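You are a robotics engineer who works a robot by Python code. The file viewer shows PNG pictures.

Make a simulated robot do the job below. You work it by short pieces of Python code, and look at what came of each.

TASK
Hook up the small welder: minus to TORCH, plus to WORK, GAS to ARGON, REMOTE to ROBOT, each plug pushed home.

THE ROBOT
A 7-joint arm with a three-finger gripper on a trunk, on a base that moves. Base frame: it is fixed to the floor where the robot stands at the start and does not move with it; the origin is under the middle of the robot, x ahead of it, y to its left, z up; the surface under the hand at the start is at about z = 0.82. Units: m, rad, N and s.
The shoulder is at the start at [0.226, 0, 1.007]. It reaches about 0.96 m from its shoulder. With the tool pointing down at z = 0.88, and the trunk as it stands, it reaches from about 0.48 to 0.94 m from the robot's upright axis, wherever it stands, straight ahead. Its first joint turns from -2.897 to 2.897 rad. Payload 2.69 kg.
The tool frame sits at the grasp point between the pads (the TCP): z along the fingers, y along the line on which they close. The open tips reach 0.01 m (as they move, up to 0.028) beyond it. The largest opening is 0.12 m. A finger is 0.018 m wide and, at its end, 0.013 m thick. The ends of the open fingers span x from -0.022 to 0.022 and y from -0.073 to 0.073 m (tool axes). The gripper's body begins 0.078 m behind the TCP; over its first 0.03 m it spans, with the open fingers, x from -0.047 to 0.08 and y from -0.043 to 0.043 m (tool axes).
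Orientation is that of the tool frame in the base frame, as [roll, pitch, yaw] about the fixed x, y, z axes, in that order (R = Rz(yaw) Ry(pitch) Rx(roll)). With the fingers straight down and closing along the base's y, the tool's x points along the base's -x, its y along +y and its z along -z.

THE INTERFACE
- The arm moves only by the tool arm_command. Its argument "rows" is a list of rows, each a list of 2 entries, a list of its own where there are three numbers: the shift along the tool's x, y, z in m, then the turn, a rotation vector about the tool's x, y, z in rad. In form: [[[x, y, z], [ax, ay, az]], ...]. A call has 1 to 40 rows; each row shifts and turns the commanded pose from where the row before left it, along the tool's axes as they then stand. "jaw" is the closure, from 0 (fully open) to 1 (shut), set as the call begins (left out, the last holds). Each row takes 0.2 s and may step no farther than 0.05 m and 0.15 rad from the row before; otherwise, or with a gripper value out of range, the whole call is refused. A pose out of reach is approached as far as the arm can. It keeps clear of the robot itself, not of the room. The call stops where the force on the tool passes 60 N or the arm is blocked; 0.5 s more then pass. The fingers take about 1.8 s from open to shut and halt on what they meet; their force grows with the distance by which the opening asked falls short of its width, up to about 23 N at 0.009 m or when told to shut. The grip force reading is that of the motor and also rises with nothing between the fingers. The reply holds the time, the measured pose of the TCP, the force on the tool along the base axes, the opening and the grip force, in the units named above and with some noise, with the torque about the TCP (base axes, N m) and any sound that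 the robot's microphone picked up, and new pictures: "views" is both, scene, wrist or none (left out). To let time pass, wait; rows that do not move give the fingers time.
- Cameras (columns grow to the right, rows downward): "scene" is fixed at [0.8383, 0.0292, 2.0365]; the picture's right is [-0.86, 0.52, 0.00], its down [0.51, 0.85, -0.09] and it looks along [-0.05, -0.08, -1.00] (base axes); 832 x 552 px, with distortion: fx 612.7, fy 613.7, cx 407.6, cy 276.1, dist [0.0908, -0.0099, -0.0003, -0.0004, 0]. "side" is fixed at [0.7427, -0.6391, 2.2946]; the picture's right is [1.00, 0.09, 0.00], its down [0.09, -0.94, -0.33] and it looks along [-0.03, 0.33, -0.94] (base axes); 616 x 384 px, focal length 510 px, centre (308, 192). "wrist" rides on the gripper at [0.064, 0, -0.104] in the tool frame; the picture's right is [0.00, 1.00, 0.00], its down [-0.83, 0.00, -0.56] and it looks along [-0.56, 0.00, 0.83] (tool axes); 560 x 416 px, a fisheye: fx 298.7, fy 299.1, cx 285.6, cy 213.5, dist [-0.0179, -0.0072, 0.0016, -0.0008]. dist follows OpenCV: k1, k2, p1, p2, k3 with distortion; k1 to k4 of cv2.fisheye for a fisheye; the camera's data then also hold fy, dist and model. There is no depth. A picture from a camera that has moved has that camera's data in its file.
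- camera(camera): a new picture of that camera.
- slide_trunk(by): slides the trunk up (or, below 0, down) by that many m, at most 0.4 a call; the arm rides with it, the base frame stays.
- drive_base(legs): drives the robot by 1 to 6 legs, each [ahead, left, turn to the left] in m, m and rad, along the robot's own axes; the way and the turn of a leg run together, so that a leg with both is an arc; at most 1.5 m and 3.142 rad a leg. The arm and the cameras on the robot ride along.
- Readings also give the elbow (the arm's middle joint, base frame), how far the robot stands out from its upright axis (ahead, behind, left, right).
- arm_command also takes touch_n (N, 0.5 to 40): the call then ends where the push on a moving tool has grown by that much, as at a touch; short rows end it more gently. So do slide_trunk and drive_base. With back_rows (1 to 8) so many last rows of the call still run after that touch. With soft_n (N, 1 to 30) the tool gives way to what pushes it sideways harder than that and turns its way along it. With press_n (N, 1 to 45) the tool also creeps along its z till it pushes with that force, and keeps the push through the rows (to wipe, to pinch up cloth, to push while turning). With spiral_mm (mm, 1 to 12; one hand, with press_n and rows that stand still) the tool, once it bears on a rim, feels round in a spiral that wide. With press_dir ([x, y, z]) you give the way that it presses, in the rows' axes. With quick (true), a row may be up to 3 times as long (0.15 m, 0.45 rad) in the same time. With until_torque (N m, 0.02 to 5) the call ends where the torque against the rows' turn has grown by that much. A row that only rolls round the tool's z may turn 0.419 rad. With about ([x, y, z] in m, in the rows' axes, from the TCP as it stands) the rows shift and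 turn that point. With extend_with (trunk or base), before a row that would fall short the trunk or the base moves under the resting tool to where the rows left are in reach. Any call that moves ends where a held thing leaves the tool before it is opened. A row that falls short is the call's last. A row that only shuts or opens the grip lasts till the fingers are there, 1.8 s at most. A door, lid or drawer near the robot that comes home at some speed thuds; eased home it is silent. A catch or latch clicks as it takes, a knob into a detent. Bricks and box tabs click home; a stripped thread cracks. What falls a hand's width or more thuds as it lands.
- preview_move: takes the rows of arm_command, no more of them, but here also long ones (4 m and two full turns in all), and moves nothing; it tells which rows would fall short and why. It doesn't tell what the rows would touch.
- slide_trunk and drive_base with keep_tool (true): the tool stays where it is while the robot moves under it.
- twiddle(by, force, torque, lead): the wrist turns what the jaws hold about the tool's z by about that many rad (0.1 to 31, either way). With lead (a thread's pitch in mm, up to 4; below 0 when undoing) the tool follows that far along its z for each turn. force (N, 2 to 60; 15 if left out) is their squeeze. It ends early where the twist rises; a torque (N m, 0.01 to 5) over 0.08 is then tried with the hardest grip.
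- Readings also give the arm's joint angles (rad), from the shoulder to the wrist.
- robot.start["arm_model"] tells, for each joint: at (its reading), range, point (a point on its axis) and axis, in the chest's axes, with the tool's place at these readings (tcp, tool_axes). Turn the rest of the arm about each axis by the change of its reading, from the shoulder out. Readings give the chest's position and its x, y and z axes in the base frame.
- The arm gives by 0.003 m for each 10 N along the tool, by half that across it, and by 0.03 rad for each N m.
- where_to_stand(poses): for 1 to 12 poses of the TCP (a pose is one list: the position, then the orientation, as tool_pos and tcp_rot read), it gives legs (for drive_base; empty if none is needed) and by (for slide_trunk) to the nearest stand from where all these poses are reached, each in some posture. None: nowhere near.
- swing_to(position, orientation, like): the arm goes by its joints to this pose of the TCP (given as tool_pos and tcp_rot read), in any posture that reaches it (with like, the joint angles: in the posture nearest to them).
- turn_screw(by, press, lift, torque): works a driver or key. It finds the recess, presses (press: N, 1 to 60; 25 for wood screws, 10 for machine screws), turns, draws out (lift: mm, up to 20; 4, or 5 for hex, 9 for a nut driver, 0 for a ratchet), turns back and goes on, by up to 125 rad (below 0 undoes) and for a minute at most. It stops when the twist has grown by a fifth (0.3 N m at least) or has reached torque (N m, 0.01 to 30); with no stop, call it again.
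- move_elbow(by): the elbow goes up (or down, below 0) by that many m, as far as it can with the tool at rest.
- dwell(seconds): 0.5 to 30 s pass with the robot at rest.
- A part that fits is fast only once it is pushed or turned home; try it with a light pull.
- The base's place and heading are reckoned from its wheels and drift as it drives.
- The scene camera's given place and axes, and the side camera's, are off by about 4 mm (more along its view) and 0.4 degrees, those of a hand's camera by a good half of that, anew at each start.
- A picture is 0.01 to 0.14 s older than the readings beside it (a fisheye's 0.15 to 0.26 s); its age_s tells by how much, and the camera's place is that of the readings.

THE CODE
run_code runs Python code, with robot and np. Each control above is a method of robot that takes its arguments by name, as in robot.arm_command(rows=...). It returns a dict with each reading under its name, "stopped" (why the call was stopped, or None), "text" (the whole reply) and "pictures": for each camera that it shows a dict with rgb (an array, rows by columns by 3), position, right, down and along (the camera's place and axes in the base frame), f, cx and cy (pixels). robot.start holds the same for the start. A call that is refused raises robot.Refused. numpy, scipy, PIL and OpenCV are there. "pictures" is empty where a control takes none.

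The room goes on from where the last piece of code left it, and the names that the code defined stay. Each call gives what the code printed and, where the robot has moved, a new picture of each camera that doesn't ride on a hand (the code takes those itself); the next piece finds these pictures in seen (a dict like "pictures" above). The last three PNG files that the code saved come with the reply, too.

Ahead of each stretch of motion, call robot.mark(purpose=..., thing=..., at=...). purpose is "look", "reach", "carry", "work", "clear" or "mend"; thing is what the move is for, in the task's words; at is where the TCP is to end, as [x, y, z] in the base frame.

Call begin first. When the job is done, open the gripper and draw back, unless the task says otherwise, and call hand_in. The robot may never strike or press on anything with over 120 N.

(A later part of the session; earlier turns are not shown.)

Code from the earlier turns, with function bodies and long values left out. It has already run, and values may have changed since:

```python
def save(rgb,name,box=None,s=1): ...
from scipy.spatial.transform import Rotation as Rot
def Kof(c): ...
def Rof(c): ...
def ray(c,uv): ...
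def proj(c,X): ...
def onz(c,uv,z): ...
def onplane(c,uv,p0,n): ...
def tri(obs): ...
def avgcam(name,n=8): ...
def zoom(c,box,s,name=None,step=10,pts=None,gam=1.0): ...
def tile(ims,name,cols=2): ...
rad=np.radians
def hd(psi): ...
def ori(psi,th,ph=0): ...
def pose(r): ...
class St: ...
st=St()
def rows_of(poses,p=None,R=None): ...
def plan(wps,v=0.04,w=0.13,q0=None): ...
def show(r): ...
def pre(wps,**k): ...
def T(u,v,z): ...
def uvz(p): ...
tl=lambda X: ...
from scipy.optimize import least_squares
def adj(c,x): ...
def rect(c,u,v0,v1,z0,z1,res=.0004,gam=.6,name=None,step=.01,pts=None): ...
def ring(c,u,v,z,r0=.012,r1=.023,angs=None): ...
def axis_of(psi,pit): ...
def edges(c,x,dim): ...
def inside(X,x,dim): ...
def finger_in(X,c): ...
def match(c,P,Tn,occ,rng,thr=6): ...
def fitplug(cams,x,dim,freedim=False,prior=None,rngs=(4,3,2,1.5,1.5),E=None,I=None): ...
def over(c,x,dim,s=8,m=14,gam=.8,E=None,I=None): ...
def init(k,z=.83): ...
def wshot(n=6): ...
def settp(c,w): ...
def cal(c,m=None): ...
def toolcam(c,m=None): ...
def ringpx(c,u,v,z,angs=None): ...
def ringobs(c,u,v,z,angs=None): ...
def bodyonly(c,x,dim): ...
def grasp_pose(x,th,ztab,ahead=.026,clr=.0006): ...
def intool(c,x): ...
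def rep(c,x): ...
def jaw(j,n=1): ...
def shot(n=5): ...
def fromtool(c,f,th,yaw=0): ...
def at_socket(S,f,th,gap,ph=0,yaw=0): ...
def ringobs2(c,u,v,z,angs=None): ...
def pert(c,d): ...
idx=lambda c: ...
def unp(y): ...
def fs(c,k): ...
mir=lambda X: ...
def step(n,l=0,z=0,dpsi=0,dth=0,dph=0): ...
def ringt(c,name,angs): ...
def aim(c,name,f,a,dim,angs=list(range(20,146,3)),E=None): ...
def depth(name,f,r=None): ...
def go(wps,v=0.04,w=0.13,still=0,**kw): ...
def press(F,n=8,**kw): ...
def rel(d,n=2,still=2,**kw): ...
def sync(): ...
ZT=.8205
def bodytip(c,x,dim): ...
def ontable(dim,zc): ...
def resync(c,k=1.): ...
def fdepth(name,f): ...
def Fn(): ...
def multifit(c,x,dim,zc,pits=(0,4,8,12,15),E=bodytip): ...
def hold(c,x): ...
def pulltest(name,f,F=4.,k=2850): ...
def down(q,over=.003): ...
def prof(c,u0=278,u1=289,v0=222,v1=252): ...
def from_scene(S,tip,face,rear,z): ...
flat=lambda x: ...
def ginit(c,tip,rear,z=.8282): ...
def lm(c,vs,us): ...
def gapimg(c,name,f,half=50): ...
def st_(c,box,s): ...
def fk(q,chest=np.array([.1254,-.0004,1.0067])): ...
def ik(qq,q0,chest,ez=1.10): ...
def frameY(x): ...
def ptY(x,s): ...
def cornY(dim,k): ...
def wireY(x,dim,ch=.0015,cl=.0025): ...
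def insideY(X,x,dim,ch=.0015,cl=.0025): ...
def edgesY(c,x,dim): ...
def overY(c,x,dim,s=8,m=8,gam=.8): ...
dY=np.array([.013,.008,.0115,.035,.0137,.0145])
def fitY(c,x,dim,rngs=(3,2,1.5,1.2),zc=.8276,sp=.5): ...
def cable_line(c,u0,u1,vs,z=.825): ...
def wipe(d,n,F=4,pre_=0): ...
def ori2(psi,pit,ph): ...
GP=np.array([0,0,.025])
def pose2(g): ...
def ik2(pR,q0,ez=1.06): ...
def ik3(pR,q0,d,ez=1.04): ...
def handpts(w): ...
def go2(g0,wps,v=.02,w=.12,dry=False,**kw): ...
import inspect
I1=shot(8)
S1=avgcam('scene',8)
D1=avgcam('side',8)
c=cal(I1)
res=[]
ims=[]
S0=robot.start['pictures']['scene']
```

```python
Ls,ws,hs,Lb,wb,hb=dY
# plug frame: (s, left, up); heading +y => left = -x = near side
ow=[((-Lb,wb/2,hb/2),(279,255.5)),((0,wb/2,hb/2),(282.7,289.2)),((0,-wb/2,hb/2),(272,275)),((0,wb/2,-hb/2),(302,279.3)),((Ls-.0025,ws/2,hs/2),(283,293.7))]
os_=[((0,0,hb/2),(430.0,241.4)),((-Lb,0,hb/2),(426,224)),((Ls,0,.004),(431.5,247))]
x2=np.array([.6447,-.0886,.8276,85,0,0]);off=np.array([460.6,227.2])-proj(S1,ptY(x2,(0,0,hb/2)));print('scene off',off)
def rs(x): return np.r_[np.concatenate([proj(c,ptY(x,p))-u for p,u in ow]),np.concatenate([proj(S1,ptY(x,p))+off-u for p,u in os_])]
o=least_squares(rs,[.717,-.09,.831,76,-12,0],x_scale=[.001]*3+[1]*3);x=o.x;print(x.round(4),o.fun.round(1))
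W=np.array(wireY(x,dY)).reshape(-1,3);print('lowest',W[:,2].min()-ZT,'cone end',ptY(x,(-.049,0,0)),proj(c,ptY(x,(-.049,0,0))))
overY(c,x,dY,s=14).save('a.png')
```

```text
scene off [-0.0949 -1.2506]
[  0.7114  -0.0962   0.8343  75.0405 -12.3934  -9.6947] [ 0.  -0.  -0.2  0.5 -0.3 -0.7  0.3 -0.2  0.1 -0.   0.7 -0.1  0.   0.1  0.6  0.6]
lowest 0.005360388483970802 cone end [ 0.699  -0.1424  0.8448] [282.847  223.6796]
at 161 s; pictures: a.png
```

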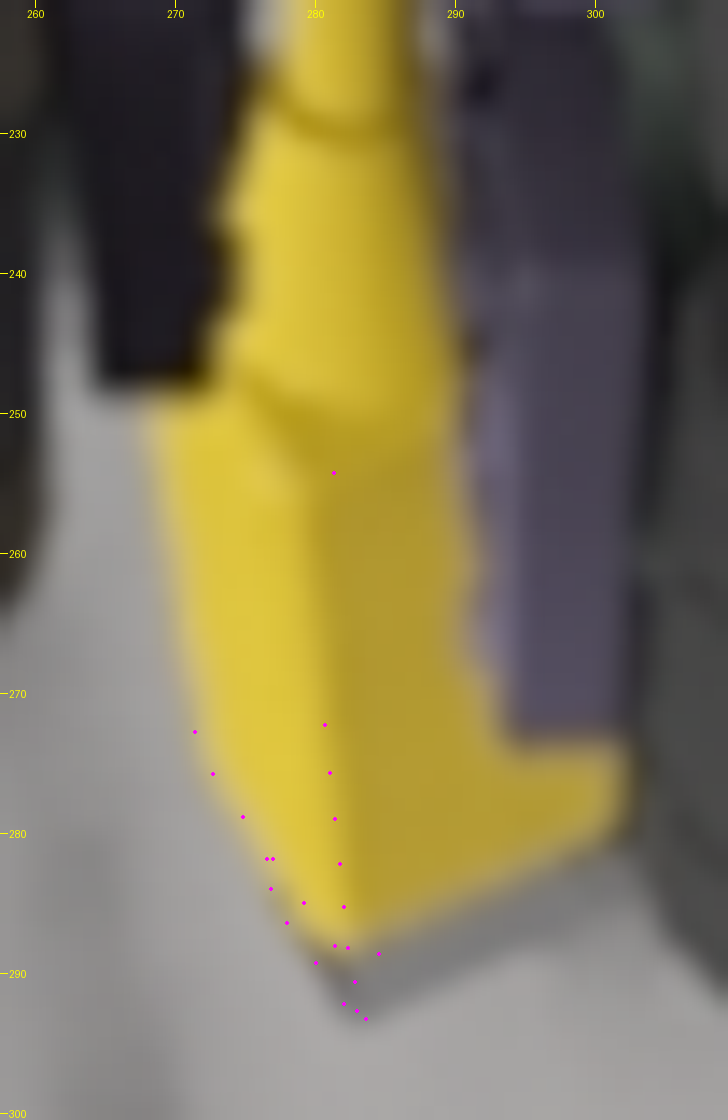

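```python
zoom(S1,(0,0,832,552),2,'a.png',step=40)
zoom(D1,(0,0,616,384),2.8,'b.png',step=40)
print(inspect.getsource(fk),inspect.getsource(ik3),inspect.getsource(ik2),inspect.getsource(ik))
print(robot.start['arm_model']);print(st.r['text'])
```

```text
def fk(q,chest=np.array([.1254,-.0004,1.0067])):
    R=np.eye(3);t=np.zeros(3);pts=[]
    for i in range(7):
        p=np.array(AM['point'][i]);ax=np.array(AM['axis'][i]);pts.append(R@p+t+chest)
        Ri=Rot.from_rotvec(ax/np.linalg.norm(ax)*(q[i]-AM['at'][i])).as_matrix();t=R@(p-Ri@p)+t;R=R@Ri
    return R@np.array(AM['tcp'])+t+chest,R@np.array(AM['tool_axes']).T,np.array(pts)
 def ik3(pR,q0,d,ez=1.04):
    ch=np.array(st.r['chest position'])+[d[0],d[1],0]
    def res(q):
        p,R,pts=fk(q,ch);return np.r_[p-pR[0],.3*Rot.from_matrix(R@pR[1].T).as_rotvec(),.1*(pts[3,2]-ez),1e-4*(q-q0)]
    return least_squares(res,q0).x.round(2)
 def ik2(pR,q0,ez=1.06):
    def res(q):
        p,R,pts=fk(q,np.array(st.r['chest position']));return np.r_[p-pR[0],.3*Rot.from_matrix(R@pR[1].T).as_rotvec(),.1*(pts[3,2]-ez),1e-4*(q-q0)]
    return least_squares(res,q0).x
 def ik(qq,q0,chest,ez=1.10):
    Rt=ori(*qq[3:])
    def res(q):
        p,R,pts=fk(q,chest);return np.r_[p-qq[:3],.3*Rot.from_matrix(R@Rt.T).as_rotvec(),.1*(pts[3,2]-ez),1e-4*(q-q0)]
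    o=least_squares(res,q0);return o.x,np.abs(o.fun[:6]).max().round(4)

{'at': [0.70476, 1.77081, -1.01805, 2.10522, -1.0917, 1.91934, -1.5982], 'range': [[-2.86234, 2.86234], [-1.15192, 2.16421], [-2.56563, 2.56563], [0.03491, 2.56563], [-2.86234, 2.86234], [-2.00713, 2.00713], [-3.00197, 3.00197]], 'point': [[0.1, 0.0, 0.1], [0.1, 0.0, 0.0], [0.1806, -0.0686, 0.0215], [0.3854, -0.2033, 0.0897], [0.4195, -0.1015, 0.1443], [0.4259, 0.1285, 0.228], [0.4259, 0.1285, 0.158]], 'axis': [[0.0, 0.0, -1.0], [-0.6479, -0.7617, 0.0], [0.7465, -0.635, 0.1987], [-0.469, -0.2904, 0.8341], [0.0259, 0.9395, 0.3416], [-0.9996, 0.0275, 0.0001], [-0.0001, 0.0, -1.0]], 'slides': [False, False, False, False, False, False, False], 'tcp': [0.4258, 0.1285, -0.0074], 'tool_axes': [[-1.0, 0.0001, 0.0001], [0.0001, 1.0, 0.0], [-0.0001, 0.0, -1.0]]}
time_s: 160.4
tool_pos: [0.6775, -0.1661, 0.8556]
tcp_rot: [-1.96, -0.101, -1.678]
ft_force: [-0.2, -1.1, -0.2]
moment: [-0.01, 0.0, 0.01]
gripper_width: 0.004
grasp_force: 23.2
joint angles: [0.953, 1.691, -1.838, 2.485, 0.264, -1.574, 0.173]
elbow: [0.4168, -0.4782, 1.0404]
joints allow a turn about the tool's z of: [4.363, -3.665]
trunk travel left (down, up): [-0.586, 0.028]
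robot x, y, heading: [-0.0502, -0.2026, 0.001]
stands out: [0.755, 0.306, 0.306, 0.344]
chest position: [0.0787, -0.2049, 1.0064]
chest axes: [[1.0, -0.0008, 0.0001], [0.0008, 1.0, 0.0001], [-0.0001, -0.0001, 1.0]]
at 161 s; pictures: a.png, b.png
```

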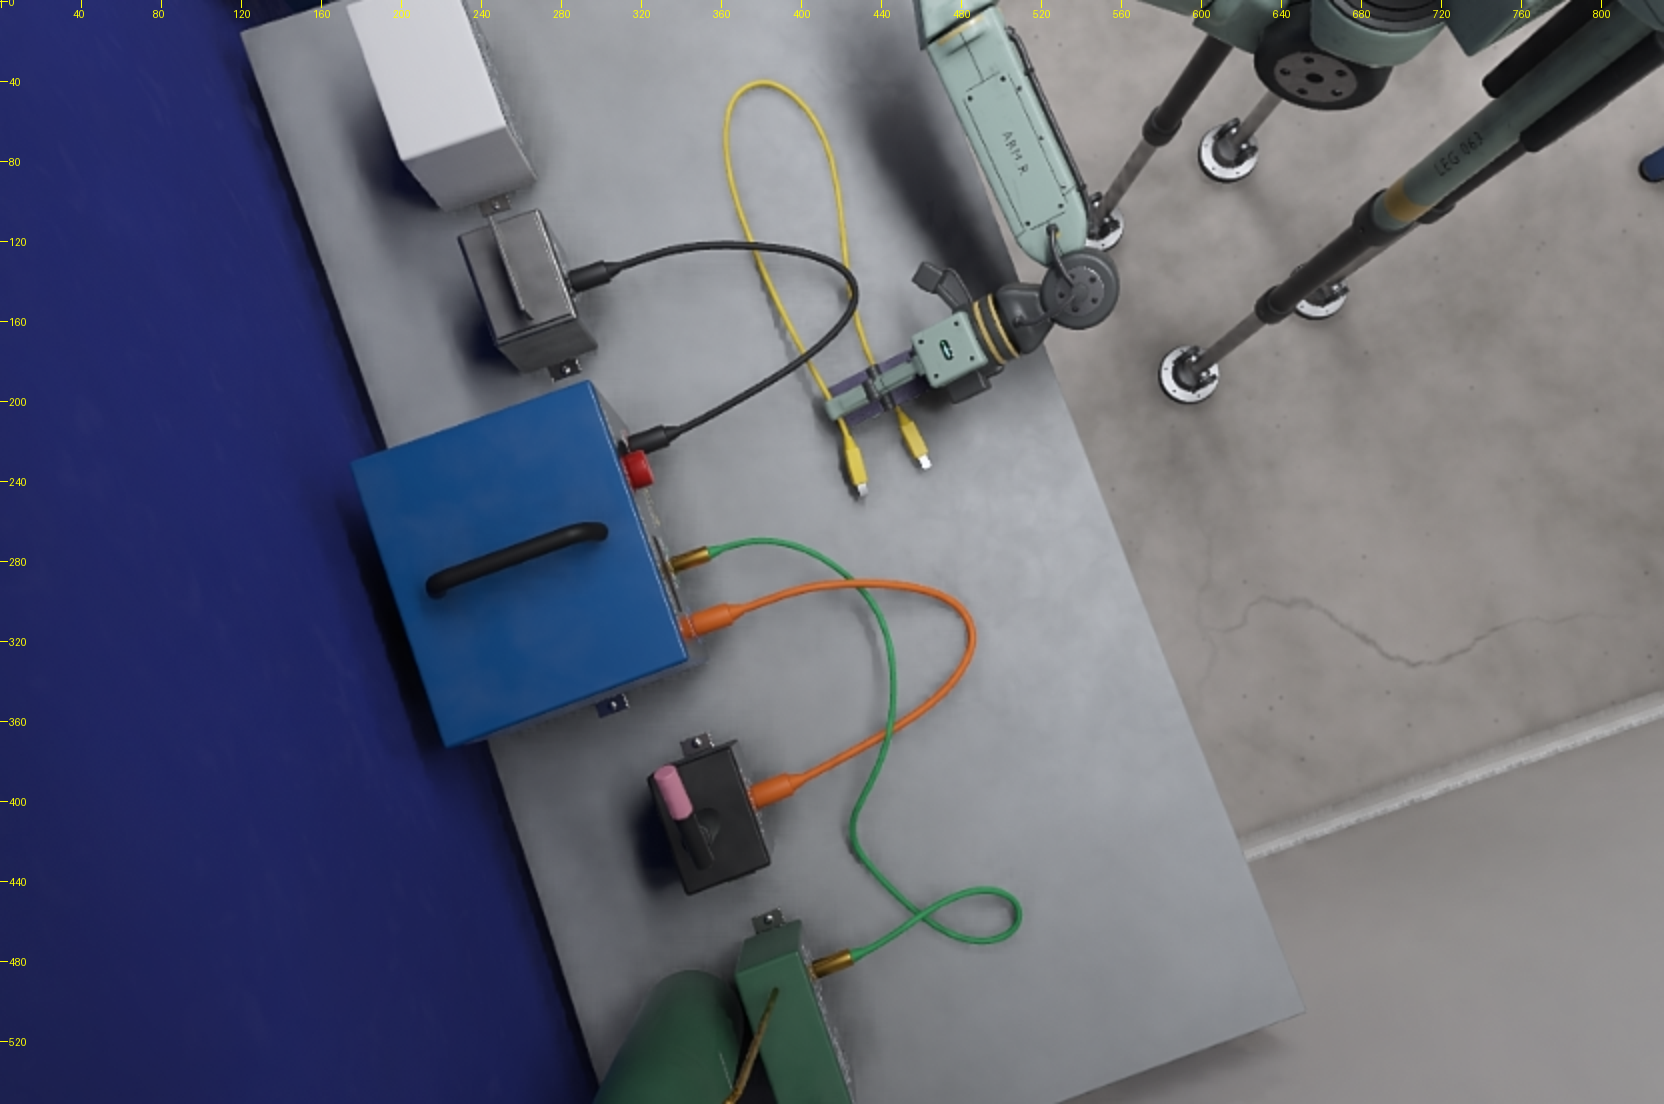

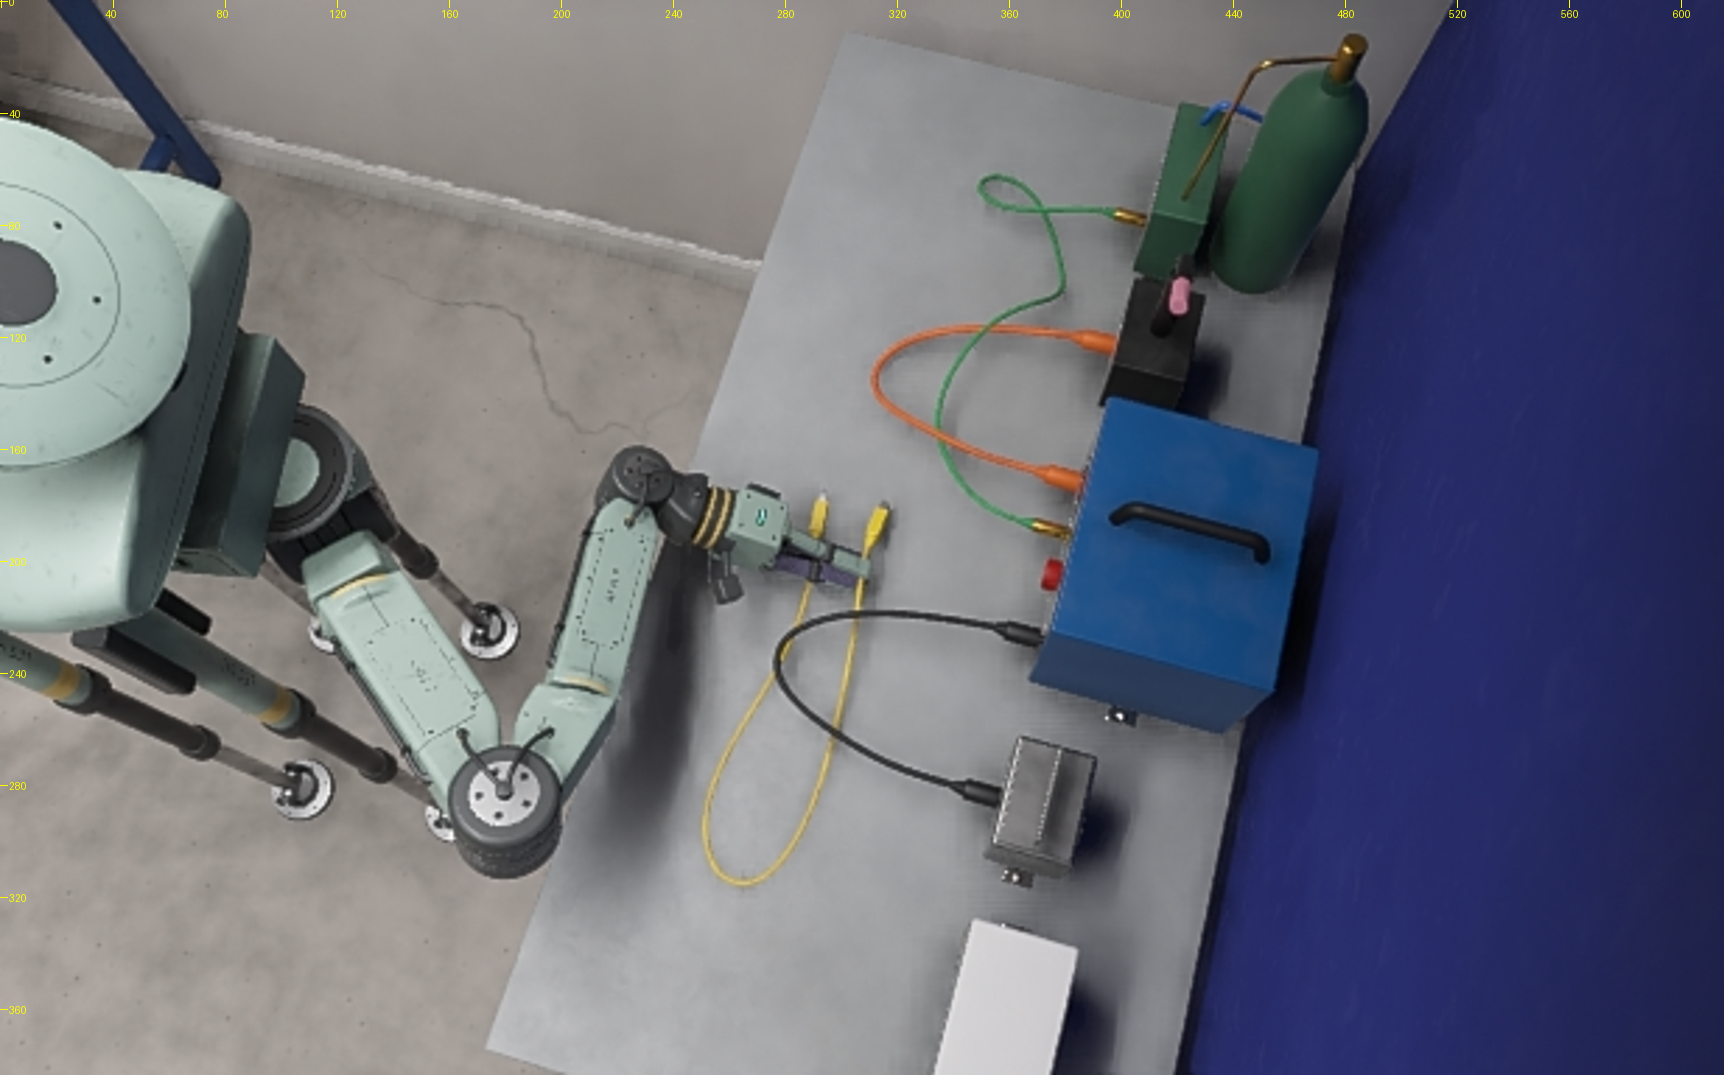

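```python
for uv,z in [((400,272),.835),((427,289),.825),((443,315),.825),((430,288),.845),((470,295),.83),((485,316),.826),((403,178),.85),((427,147),.83)]: print(uv,onz(S1,uv,z).round(3))
ge=[.700,-.170,ZT+.0058,84,0,0]
robot.mark(purpose='mend',thing='yellow REMOTE plug',at=pose2(ge)[0].tolist())
r=go2(st.g,[[.700,-.170,ZT+.020,84,3,-30],ge],v=.02,w=.135)
jaw(.76)
I2=shot()
x=fitY(I2,[.7085,-.094,.8276,82,0,0],dY,rngs=(6,4,3,2,1.5));xY1=x
tile([zoom(I2,(140,100,440,380),3,step=40),overY(cal(I2),x,dY,s=7)],'a.png')
```

```text
(400, 272) [ 0.792 -0.076  0.835]
(427, 289) [ 0.763 -0.021  0.825]
(443, 315) [0.763 0.039 0.825]
(430, 288) [ 0.759 -0.019  0.845]
(470, 295) [0.697 0.033 0.83 ]
(485, 316) [0.693 0.084 0.826]
(403, 178) [ 0.692 -0.231  0.85 ]
(427, 147) [ 0.616 -0.264  0.83 ]
lowest mm [7, 8, 8, 8, 9, 9, 9, 7, 6, 4, 3] body 109 knuckle 57
every row is in reach
t 163.4 stop None pos [ 0.7006 -0.1712  0.8505] F [-1.0, 0.1, -0.3] M [0.01, -0.01, -0.04] w 0.004 g 22.8 
   q [0.785, 1.665, -1.456, 1.698, 1.684, -1.669, -0.539] elb [0.4536, -0.4342, 1.0468]
   err [ 0.6 -1.2 -0.8]
t 164.2 stop None pos [ 0.7006 -0.1712  0.8506] F [0.2, -0.9, -0.3] M [-0.01, -0.03, 0.04] w 0.0289 g 0.2 
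   q [0.785, 1.665, -1.456, 1.698, 1.684, -1.669, -0.539] elb [0.4536, -0.4342, 1.0468]
   cam-vs-reading [-0.5  1.9 -1.1] [-0.04  0.12  0.04]
[ 0.7097 -0.0962  0.8276 82.7006 -0.0532  0.0176] 0.04
at 164 s; pictures: scene, side, a.png
```

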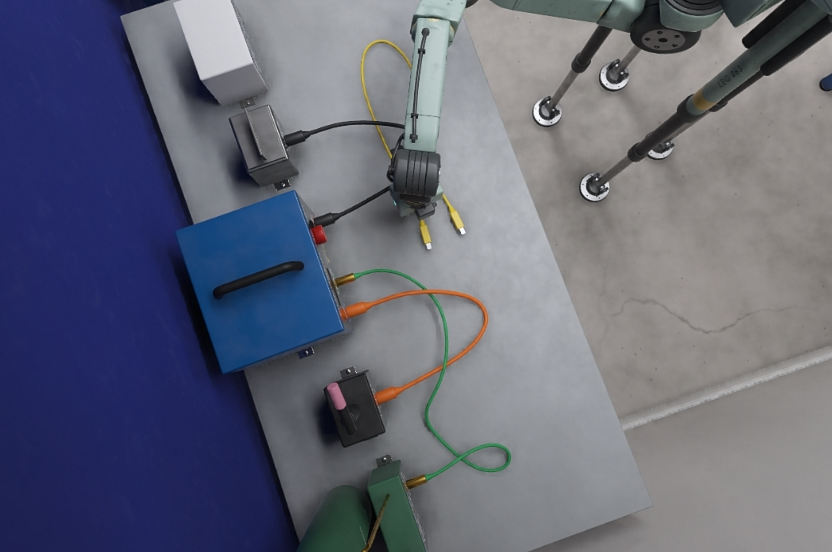

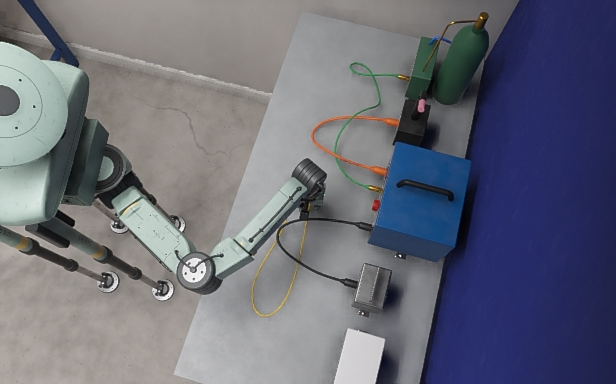

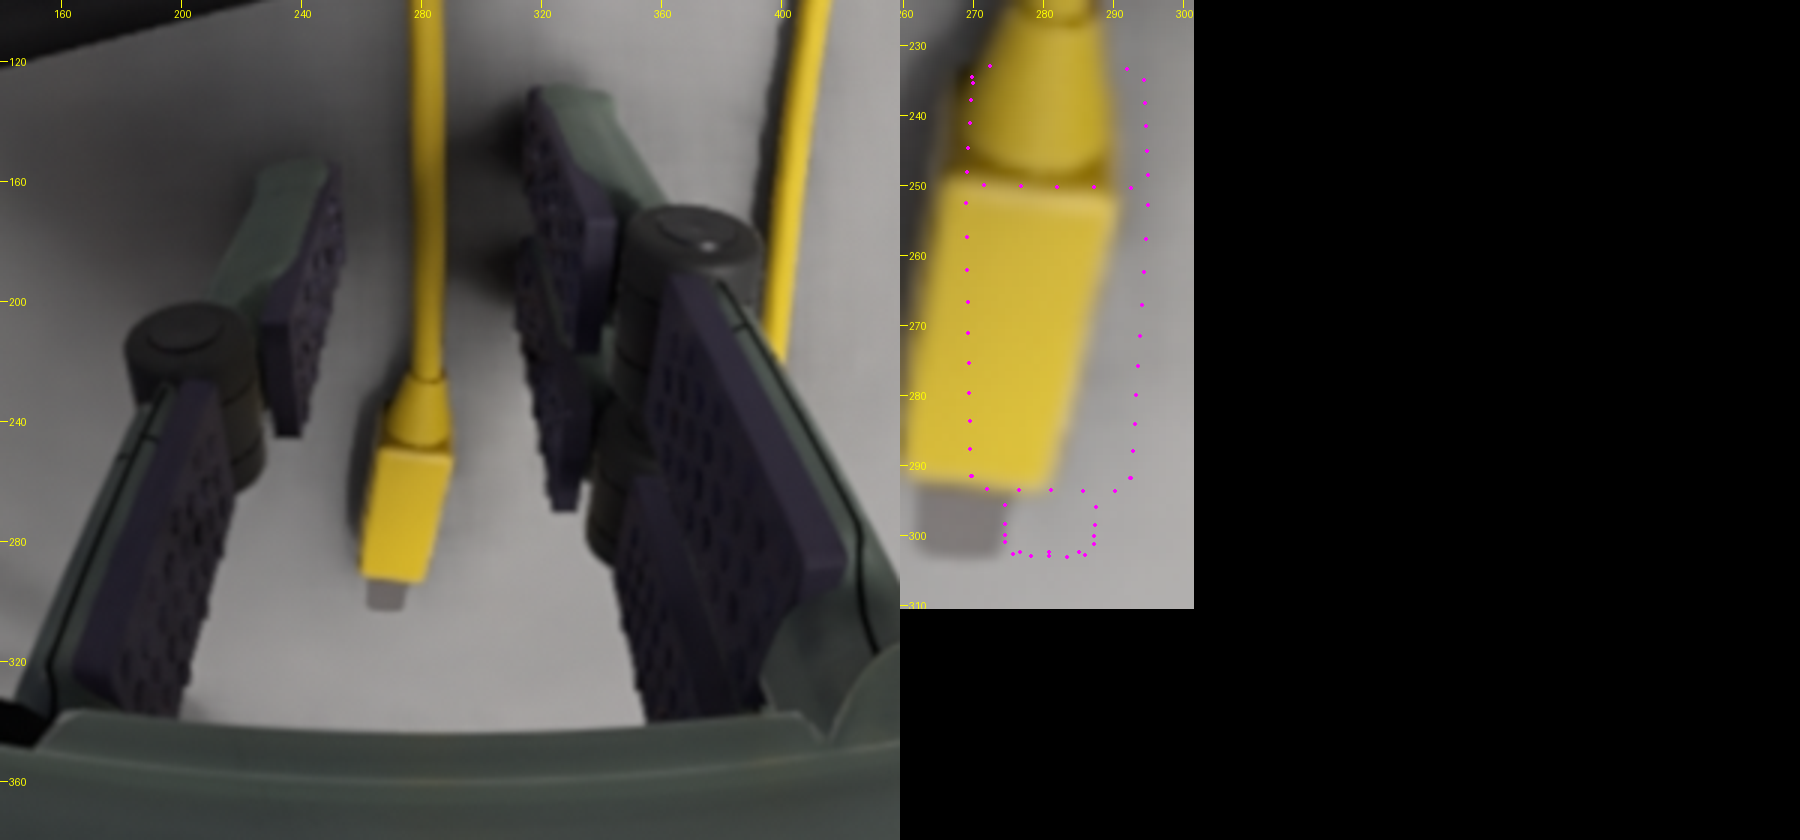

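```python
x=fitY(I2,[.7165,-.097,.8276,73,0,0],dY,rngs=(4,3,2,1.5));xY1=x
assert abs(x[3]-73)<5
Gp=x[:3]-.037*hd(x[3]);g1=[Gp[0],Gp[1],ZT+.0052,x[3],0,0]
robot.mark(purpose='reach',thing='yellow REMOTE plug',at=pose2(g1)[0].tolist())
go2(st.g,[g1],v=.012,w=.08)
jaw(1)
I3=shot()
g2=[.712,-.128,ZT+.047,82,-8,-78]
robot.mark(purpose='carry',thing='yellow REMOTE plug',at=pose2(g2)[0].tolist())
go2(st.g,[[.709,-.130,ZT+.028,78,-4,-32],g2],v=.02,w=.13)
I4=shot();S2=avgcam('scene',6)
tile([zoom(I3,(140,100,440,380),2.9,step=40),zoom(I4,(140,100,440,380),2.9,step=40)],'a.png')
zoom(S2,(380,160,540,290),9,'b.png',step=20)
```

```text
[ 0.7165 -0.0972  0.8279 75.3403  0.4669  0.0117] 0.24
lowest mm [3, 3, 2, 2, 2] body 108 knuckle 56
every row is in reach
t 165.8 stop None pos [ 0.7089 -0.1348  0.8499] F [-1.2, -0.1, 0.7] M [0.0, -0.05, -0.01] w 0.0289 g 0.1 
   q [0.695, 1.688, -1.478, 1.648, 1.7, -1.651, -0.347] elb [0.4762, -0.4078, 1.0542]
   err [ 1.7 -1.8 -0.8]
t 166.8 stop None pos [ 0.7089 -0.1348  0.8499] F [-0.5, -1.0, 0.5] M [0.03, -0.02, 0.03] w 0.0138 g 23.1 
   q [0.696, 1.688, -1.478, 1.648, 1.7, -1.651, -0.347] elb [0.4745, -0.4102, 1.0518]
   cam-vs-reading [-0.3  1.   1.2] [-0.    0.09  0.01]
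lowest mm [3, 6, 8, 11, 13, 14, 16, 17, 19, 21, 22, 24, 23] body 23 knuckle 27
every row is in reach
t 169.9 stop None pos [ 0.6879 -0.125   0.8729] F [1.1, 0.0, -0.1] M [0.0, 0.03, -0.01] w 0.0138 g 23.1 
   q [0.798, 1.707, -1.923, 2.445, 0.077, -1.679, 0.515] elb [0.4512, -0.4395, 1.0454]
   err [0.2 0.3 0.3]
   cam-vs-reading [ 0.2 -0.7 -0.2] [-0.03  0.12  0.01]
at 170 s; pictures: scene, side, a.png, b.png
```

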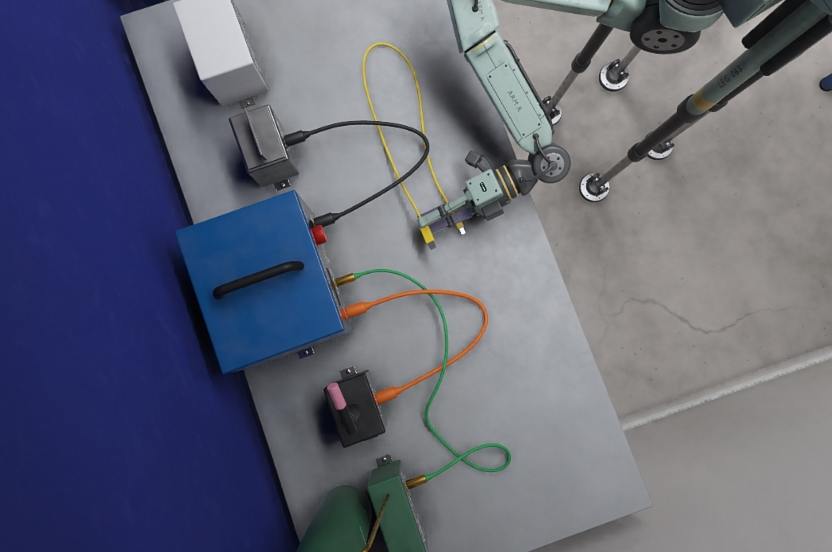

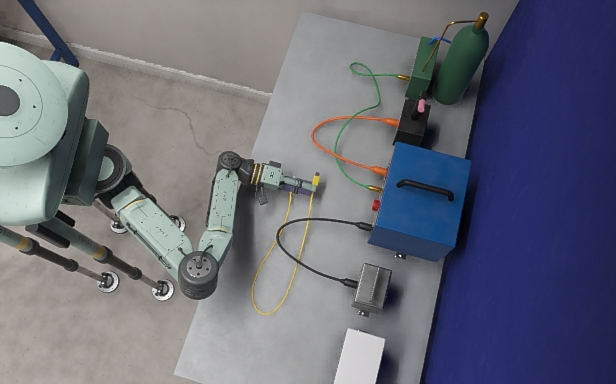

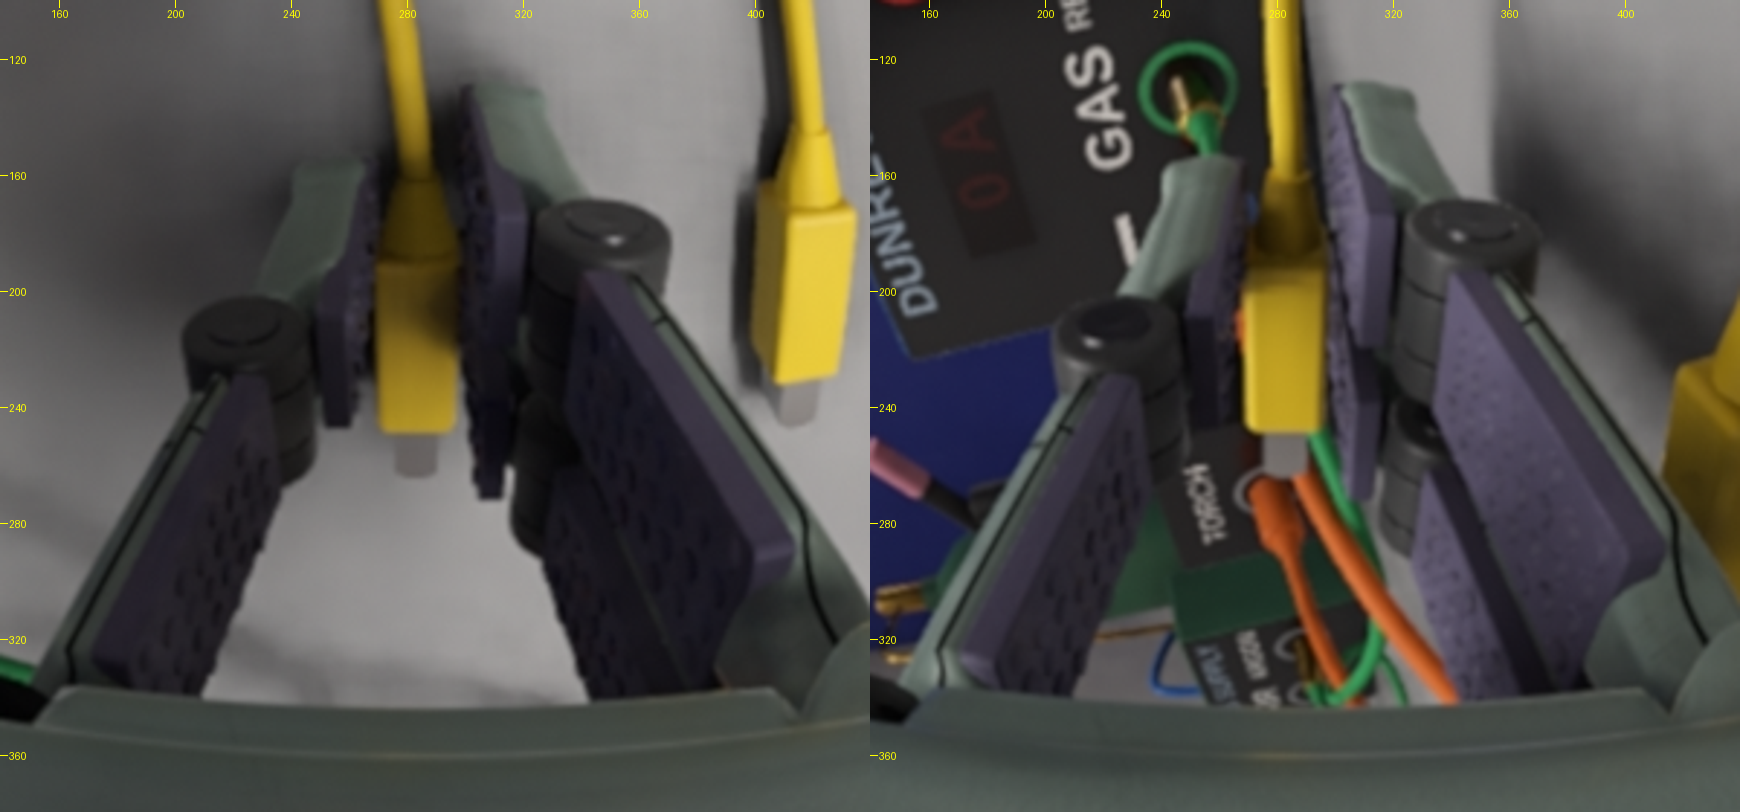

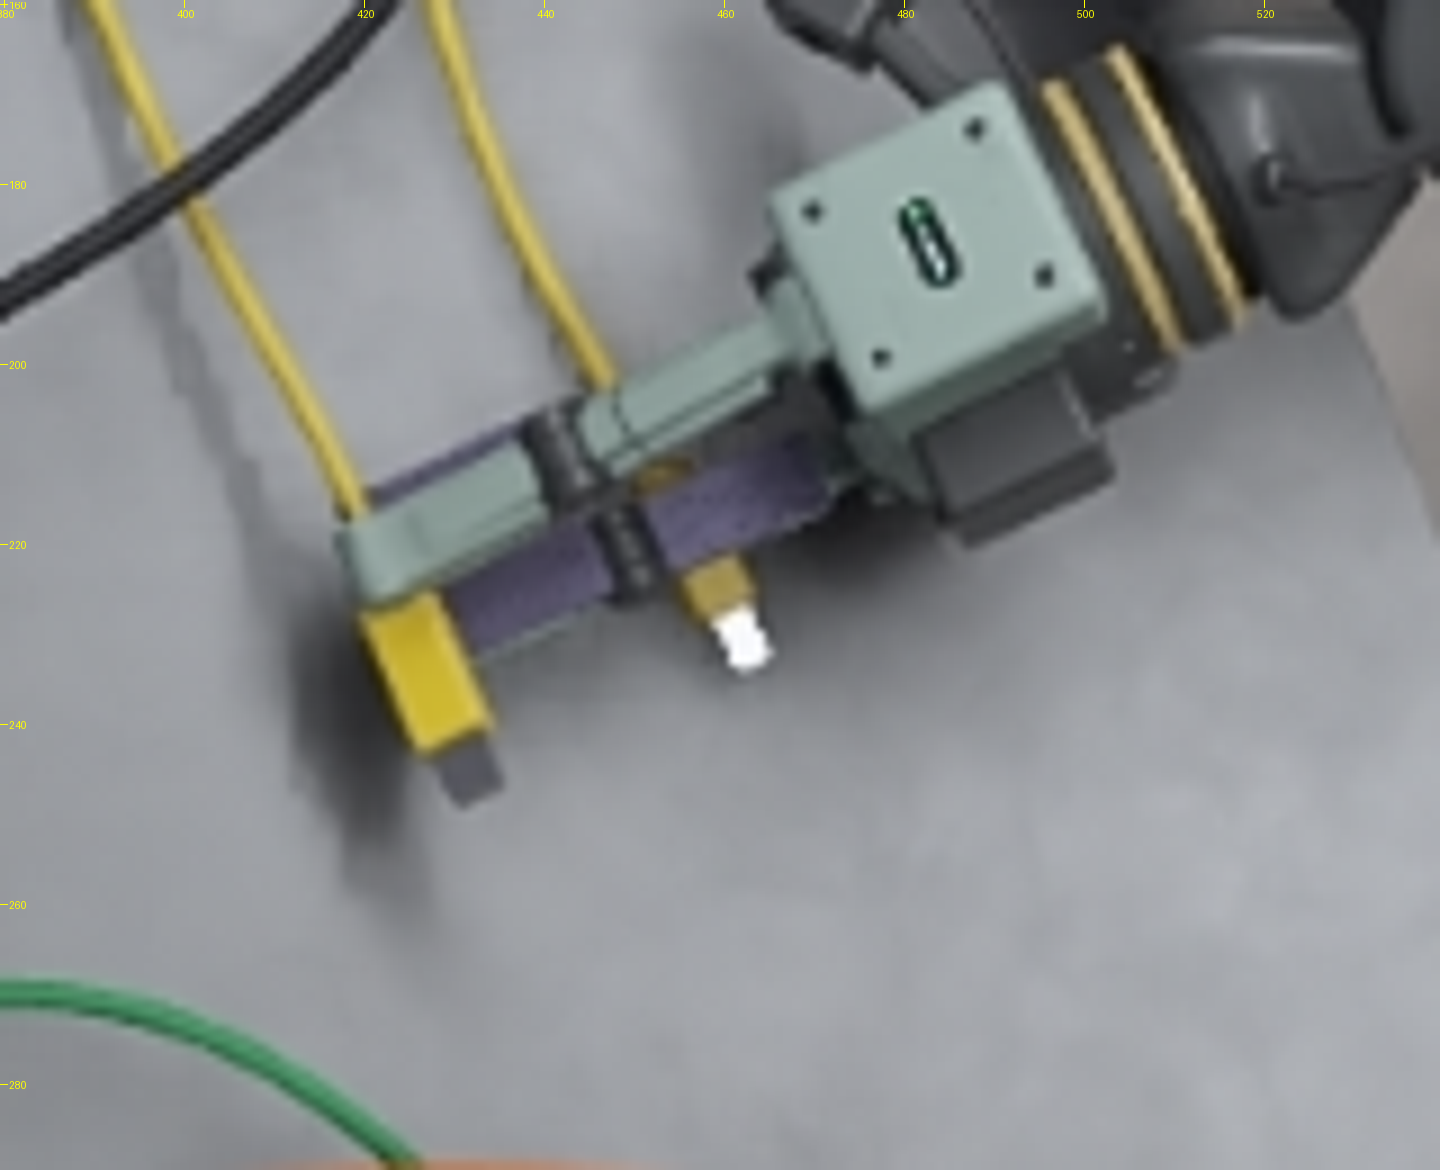

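```python
def ori3(psi,spin,tilt): return Rot.from_rotvec(hd(psi)*rad(tilt)).as_matrix()@ori2(psi,spin,-90)
def pose3(g): R=ori3(*g[3:]);return np.array(g[:3])-R@GP,R
def cur3(a0=(82,0,12)):
    a=least_squares(lambda a:Rot.from_matrix(ori3(*a)@st.R.T).as_rotvec(),a0).x;return np.r_[st.p+st.R@GP,a]
def go3(wps,v=.02,w=.12,dry=False,wid=None,**kw):
    Q=plan(wps,v,w,q0=st.g3);ps=[pose3(g) for g in Q];wid=wid or st.r['gripper_width'];Hh=np.array([p+handpts(wid)@R.T for p,R in ps])[...,2]-ZT
    print('tips',(Hh[:,:8].min(1)*1e3).round(),'\nknuckle',(Hh[:,8:12].min(1)*1e3).round(),'\nbody',(Hh[:,12:].min(1)*1e3).round())
    t=robot.preview_move(rows=rows_of(ps))['text'];print(t)
    if dry or 'every row' not in t: return
    r=robot.arm_command(rows=rows_of(ps)+[[[0,0,0],[0,0,0]]],**kw);st.r=r;st.p,st.R=ps[-1];st.g3=Q[-1].copy();show(r);print('   err',((pose(r)[0]-st.p)*1e3).round(1));return r
st.g3=cur3();print(st.g3)
o=fitplug([cal(I3)],[.7165,-.0975,.8277,75.3,0,0],dY,E=edgesY,I=insideY,rngs=(3,2,1.5),prior=lambda x:np.r_[[(x[2]-.8277)/.0005]*8,x[4]/.5,[x[5]/.5]*3]);print(o[0],intool(I3,o[0]))
fY,aY=intool(I3,o[0])
gA=[.712,-.100,ZT+.050,82,36,11]
go3([gA],dry=True)
p,R=pose3(gA);print('nose',p+R@(fY+.013*aY)-[0,0,ZT],'rear edge',p+R@[.022,.007,.022]-[0,0,ZT])
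print(ik3(pose3(gA),np.array(st.r['joint angles']),[0,0]))
zoom(I4,(0,0,560,416),2.5,'a.png',step=40)
```

```text
[ 0.712  -0.128   0.8675 83.6944 -8.1763 11.8815]
[ 0.7167 -0.0962  0.8277 77.2395 -0.0447  0.0022] (array([-0.0388,  0.002 ,  0.0229]), array([-0.9993,  0.0384,  0.0037]))
tips [25. 27. 26. 24. 23. 22. 21. 21. 21.] 
knuckle [28. 30. 29. 27. 26. 25. 24. 24. 24.] 
body [24. 26. 24. 23. 21. 20. 20. 20. 21.]
every row is in reach
nose [ 0.7095 -0.0589  0.0185] rear edge [ 0.7074 -0.1215  0.0577]
[ 0.68  1.7  -1.91  2.4   0.11 -1.79 -0.25]
at 170 s; pictures: scene, side, a.png
```

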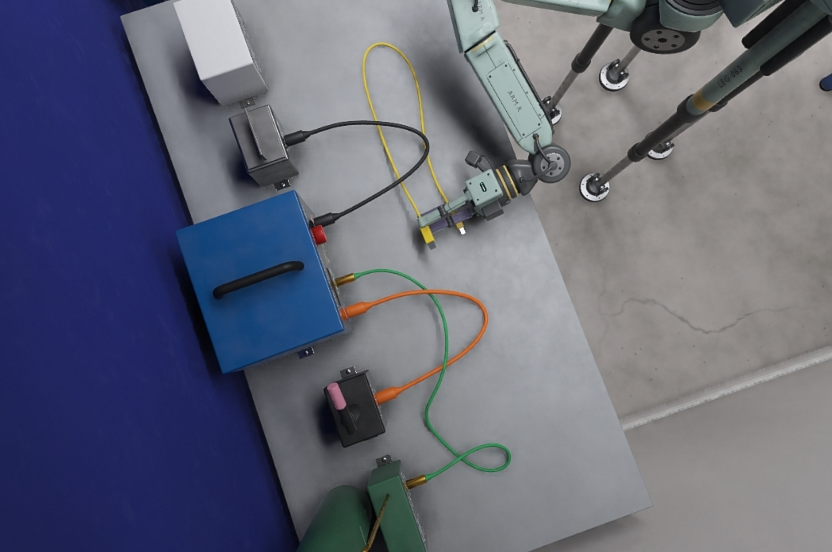

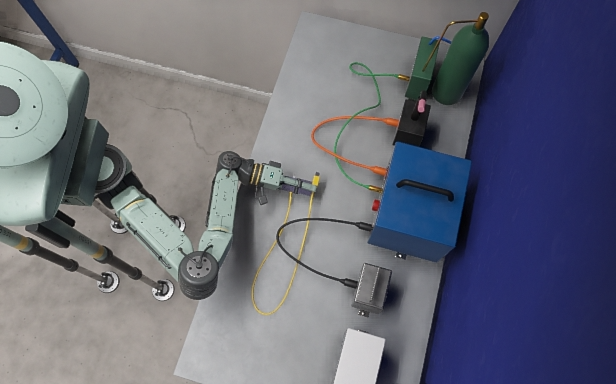

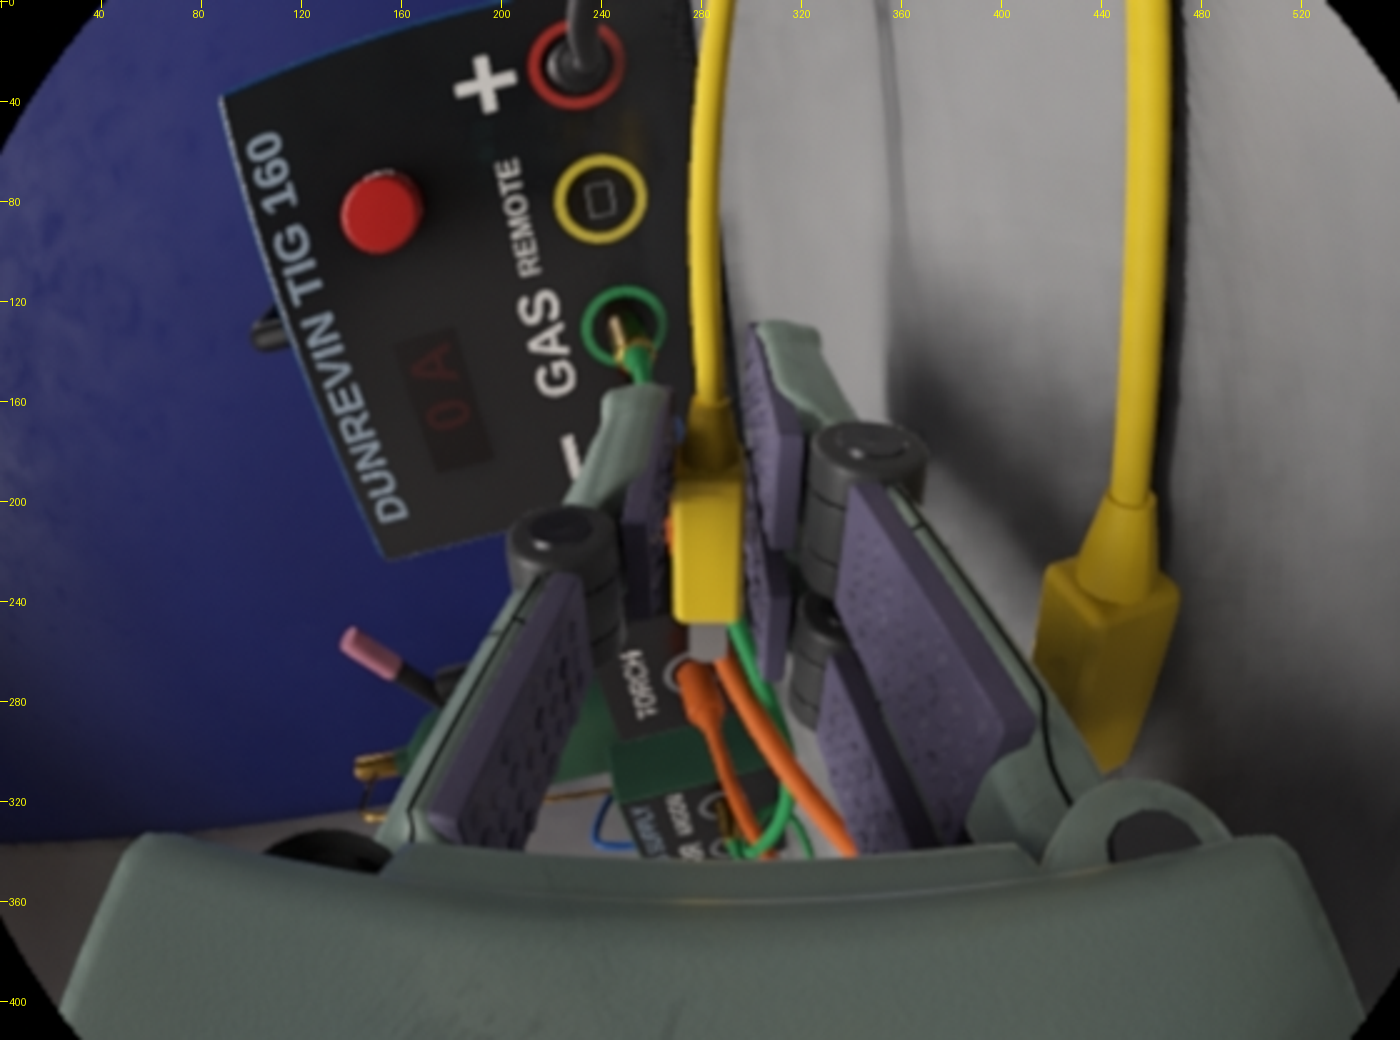

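```python
gA=[.712,-.092,ZT+.050,82,36,11]
robot.mark(purpose='carry',thing='yellow REMOTE plug',at=pose3(gA)[0].tolist())
go3([gA],v=.02,w=.13)
jaw(1-.0195/.12,2)
I5=shot();S2=avgcam('scene',6)
zoom(I5,(140,0,500,380),3.4,'a.png',step=40)
zoom(S2,(380,160,540,290),9,'b.png',step=20)
```

```text
tips [25. 27. 25. 24. 22. 22. 21. 21.] 
knuckle [28. 30. 28. 26. 25. 24. 24. 24.] 
body [24. 26. 24. 22. 21. 20. 20. 21.]
every row is in reach
t 171.9 stop None pos [ 0.6885 -0.089   0.8751] F [-0.1, -1.4, 0.2] M [-0.02, 0.03, -0.02] w 0.0138 g 22.7 
   q [0.548, 1.918, -2.033, 2.389, 0.276, -1.758, 0.012] elb [0.4883, -0.3556, 1.1172]
   err [ 0.8 -0.4 -0.2]
t 172.8 stop None pos [ 0.6884 -0.0889  0.8749] F [0.6, -0.5, 0.2] M [0.0, 0.0, 0.01] w 0.0192 g 0.1 
   q [0.548, 1.918, -2.033, 2.389, 0.274, -1.758, 0.014] elb [0.4884, -0.3558, 1.1188]
   cam-vs-reading [-0.2  0.1  1.1] [0.01 0.13 0.02]
at 173 s; pictures: scene, side, a.png, b.png
```

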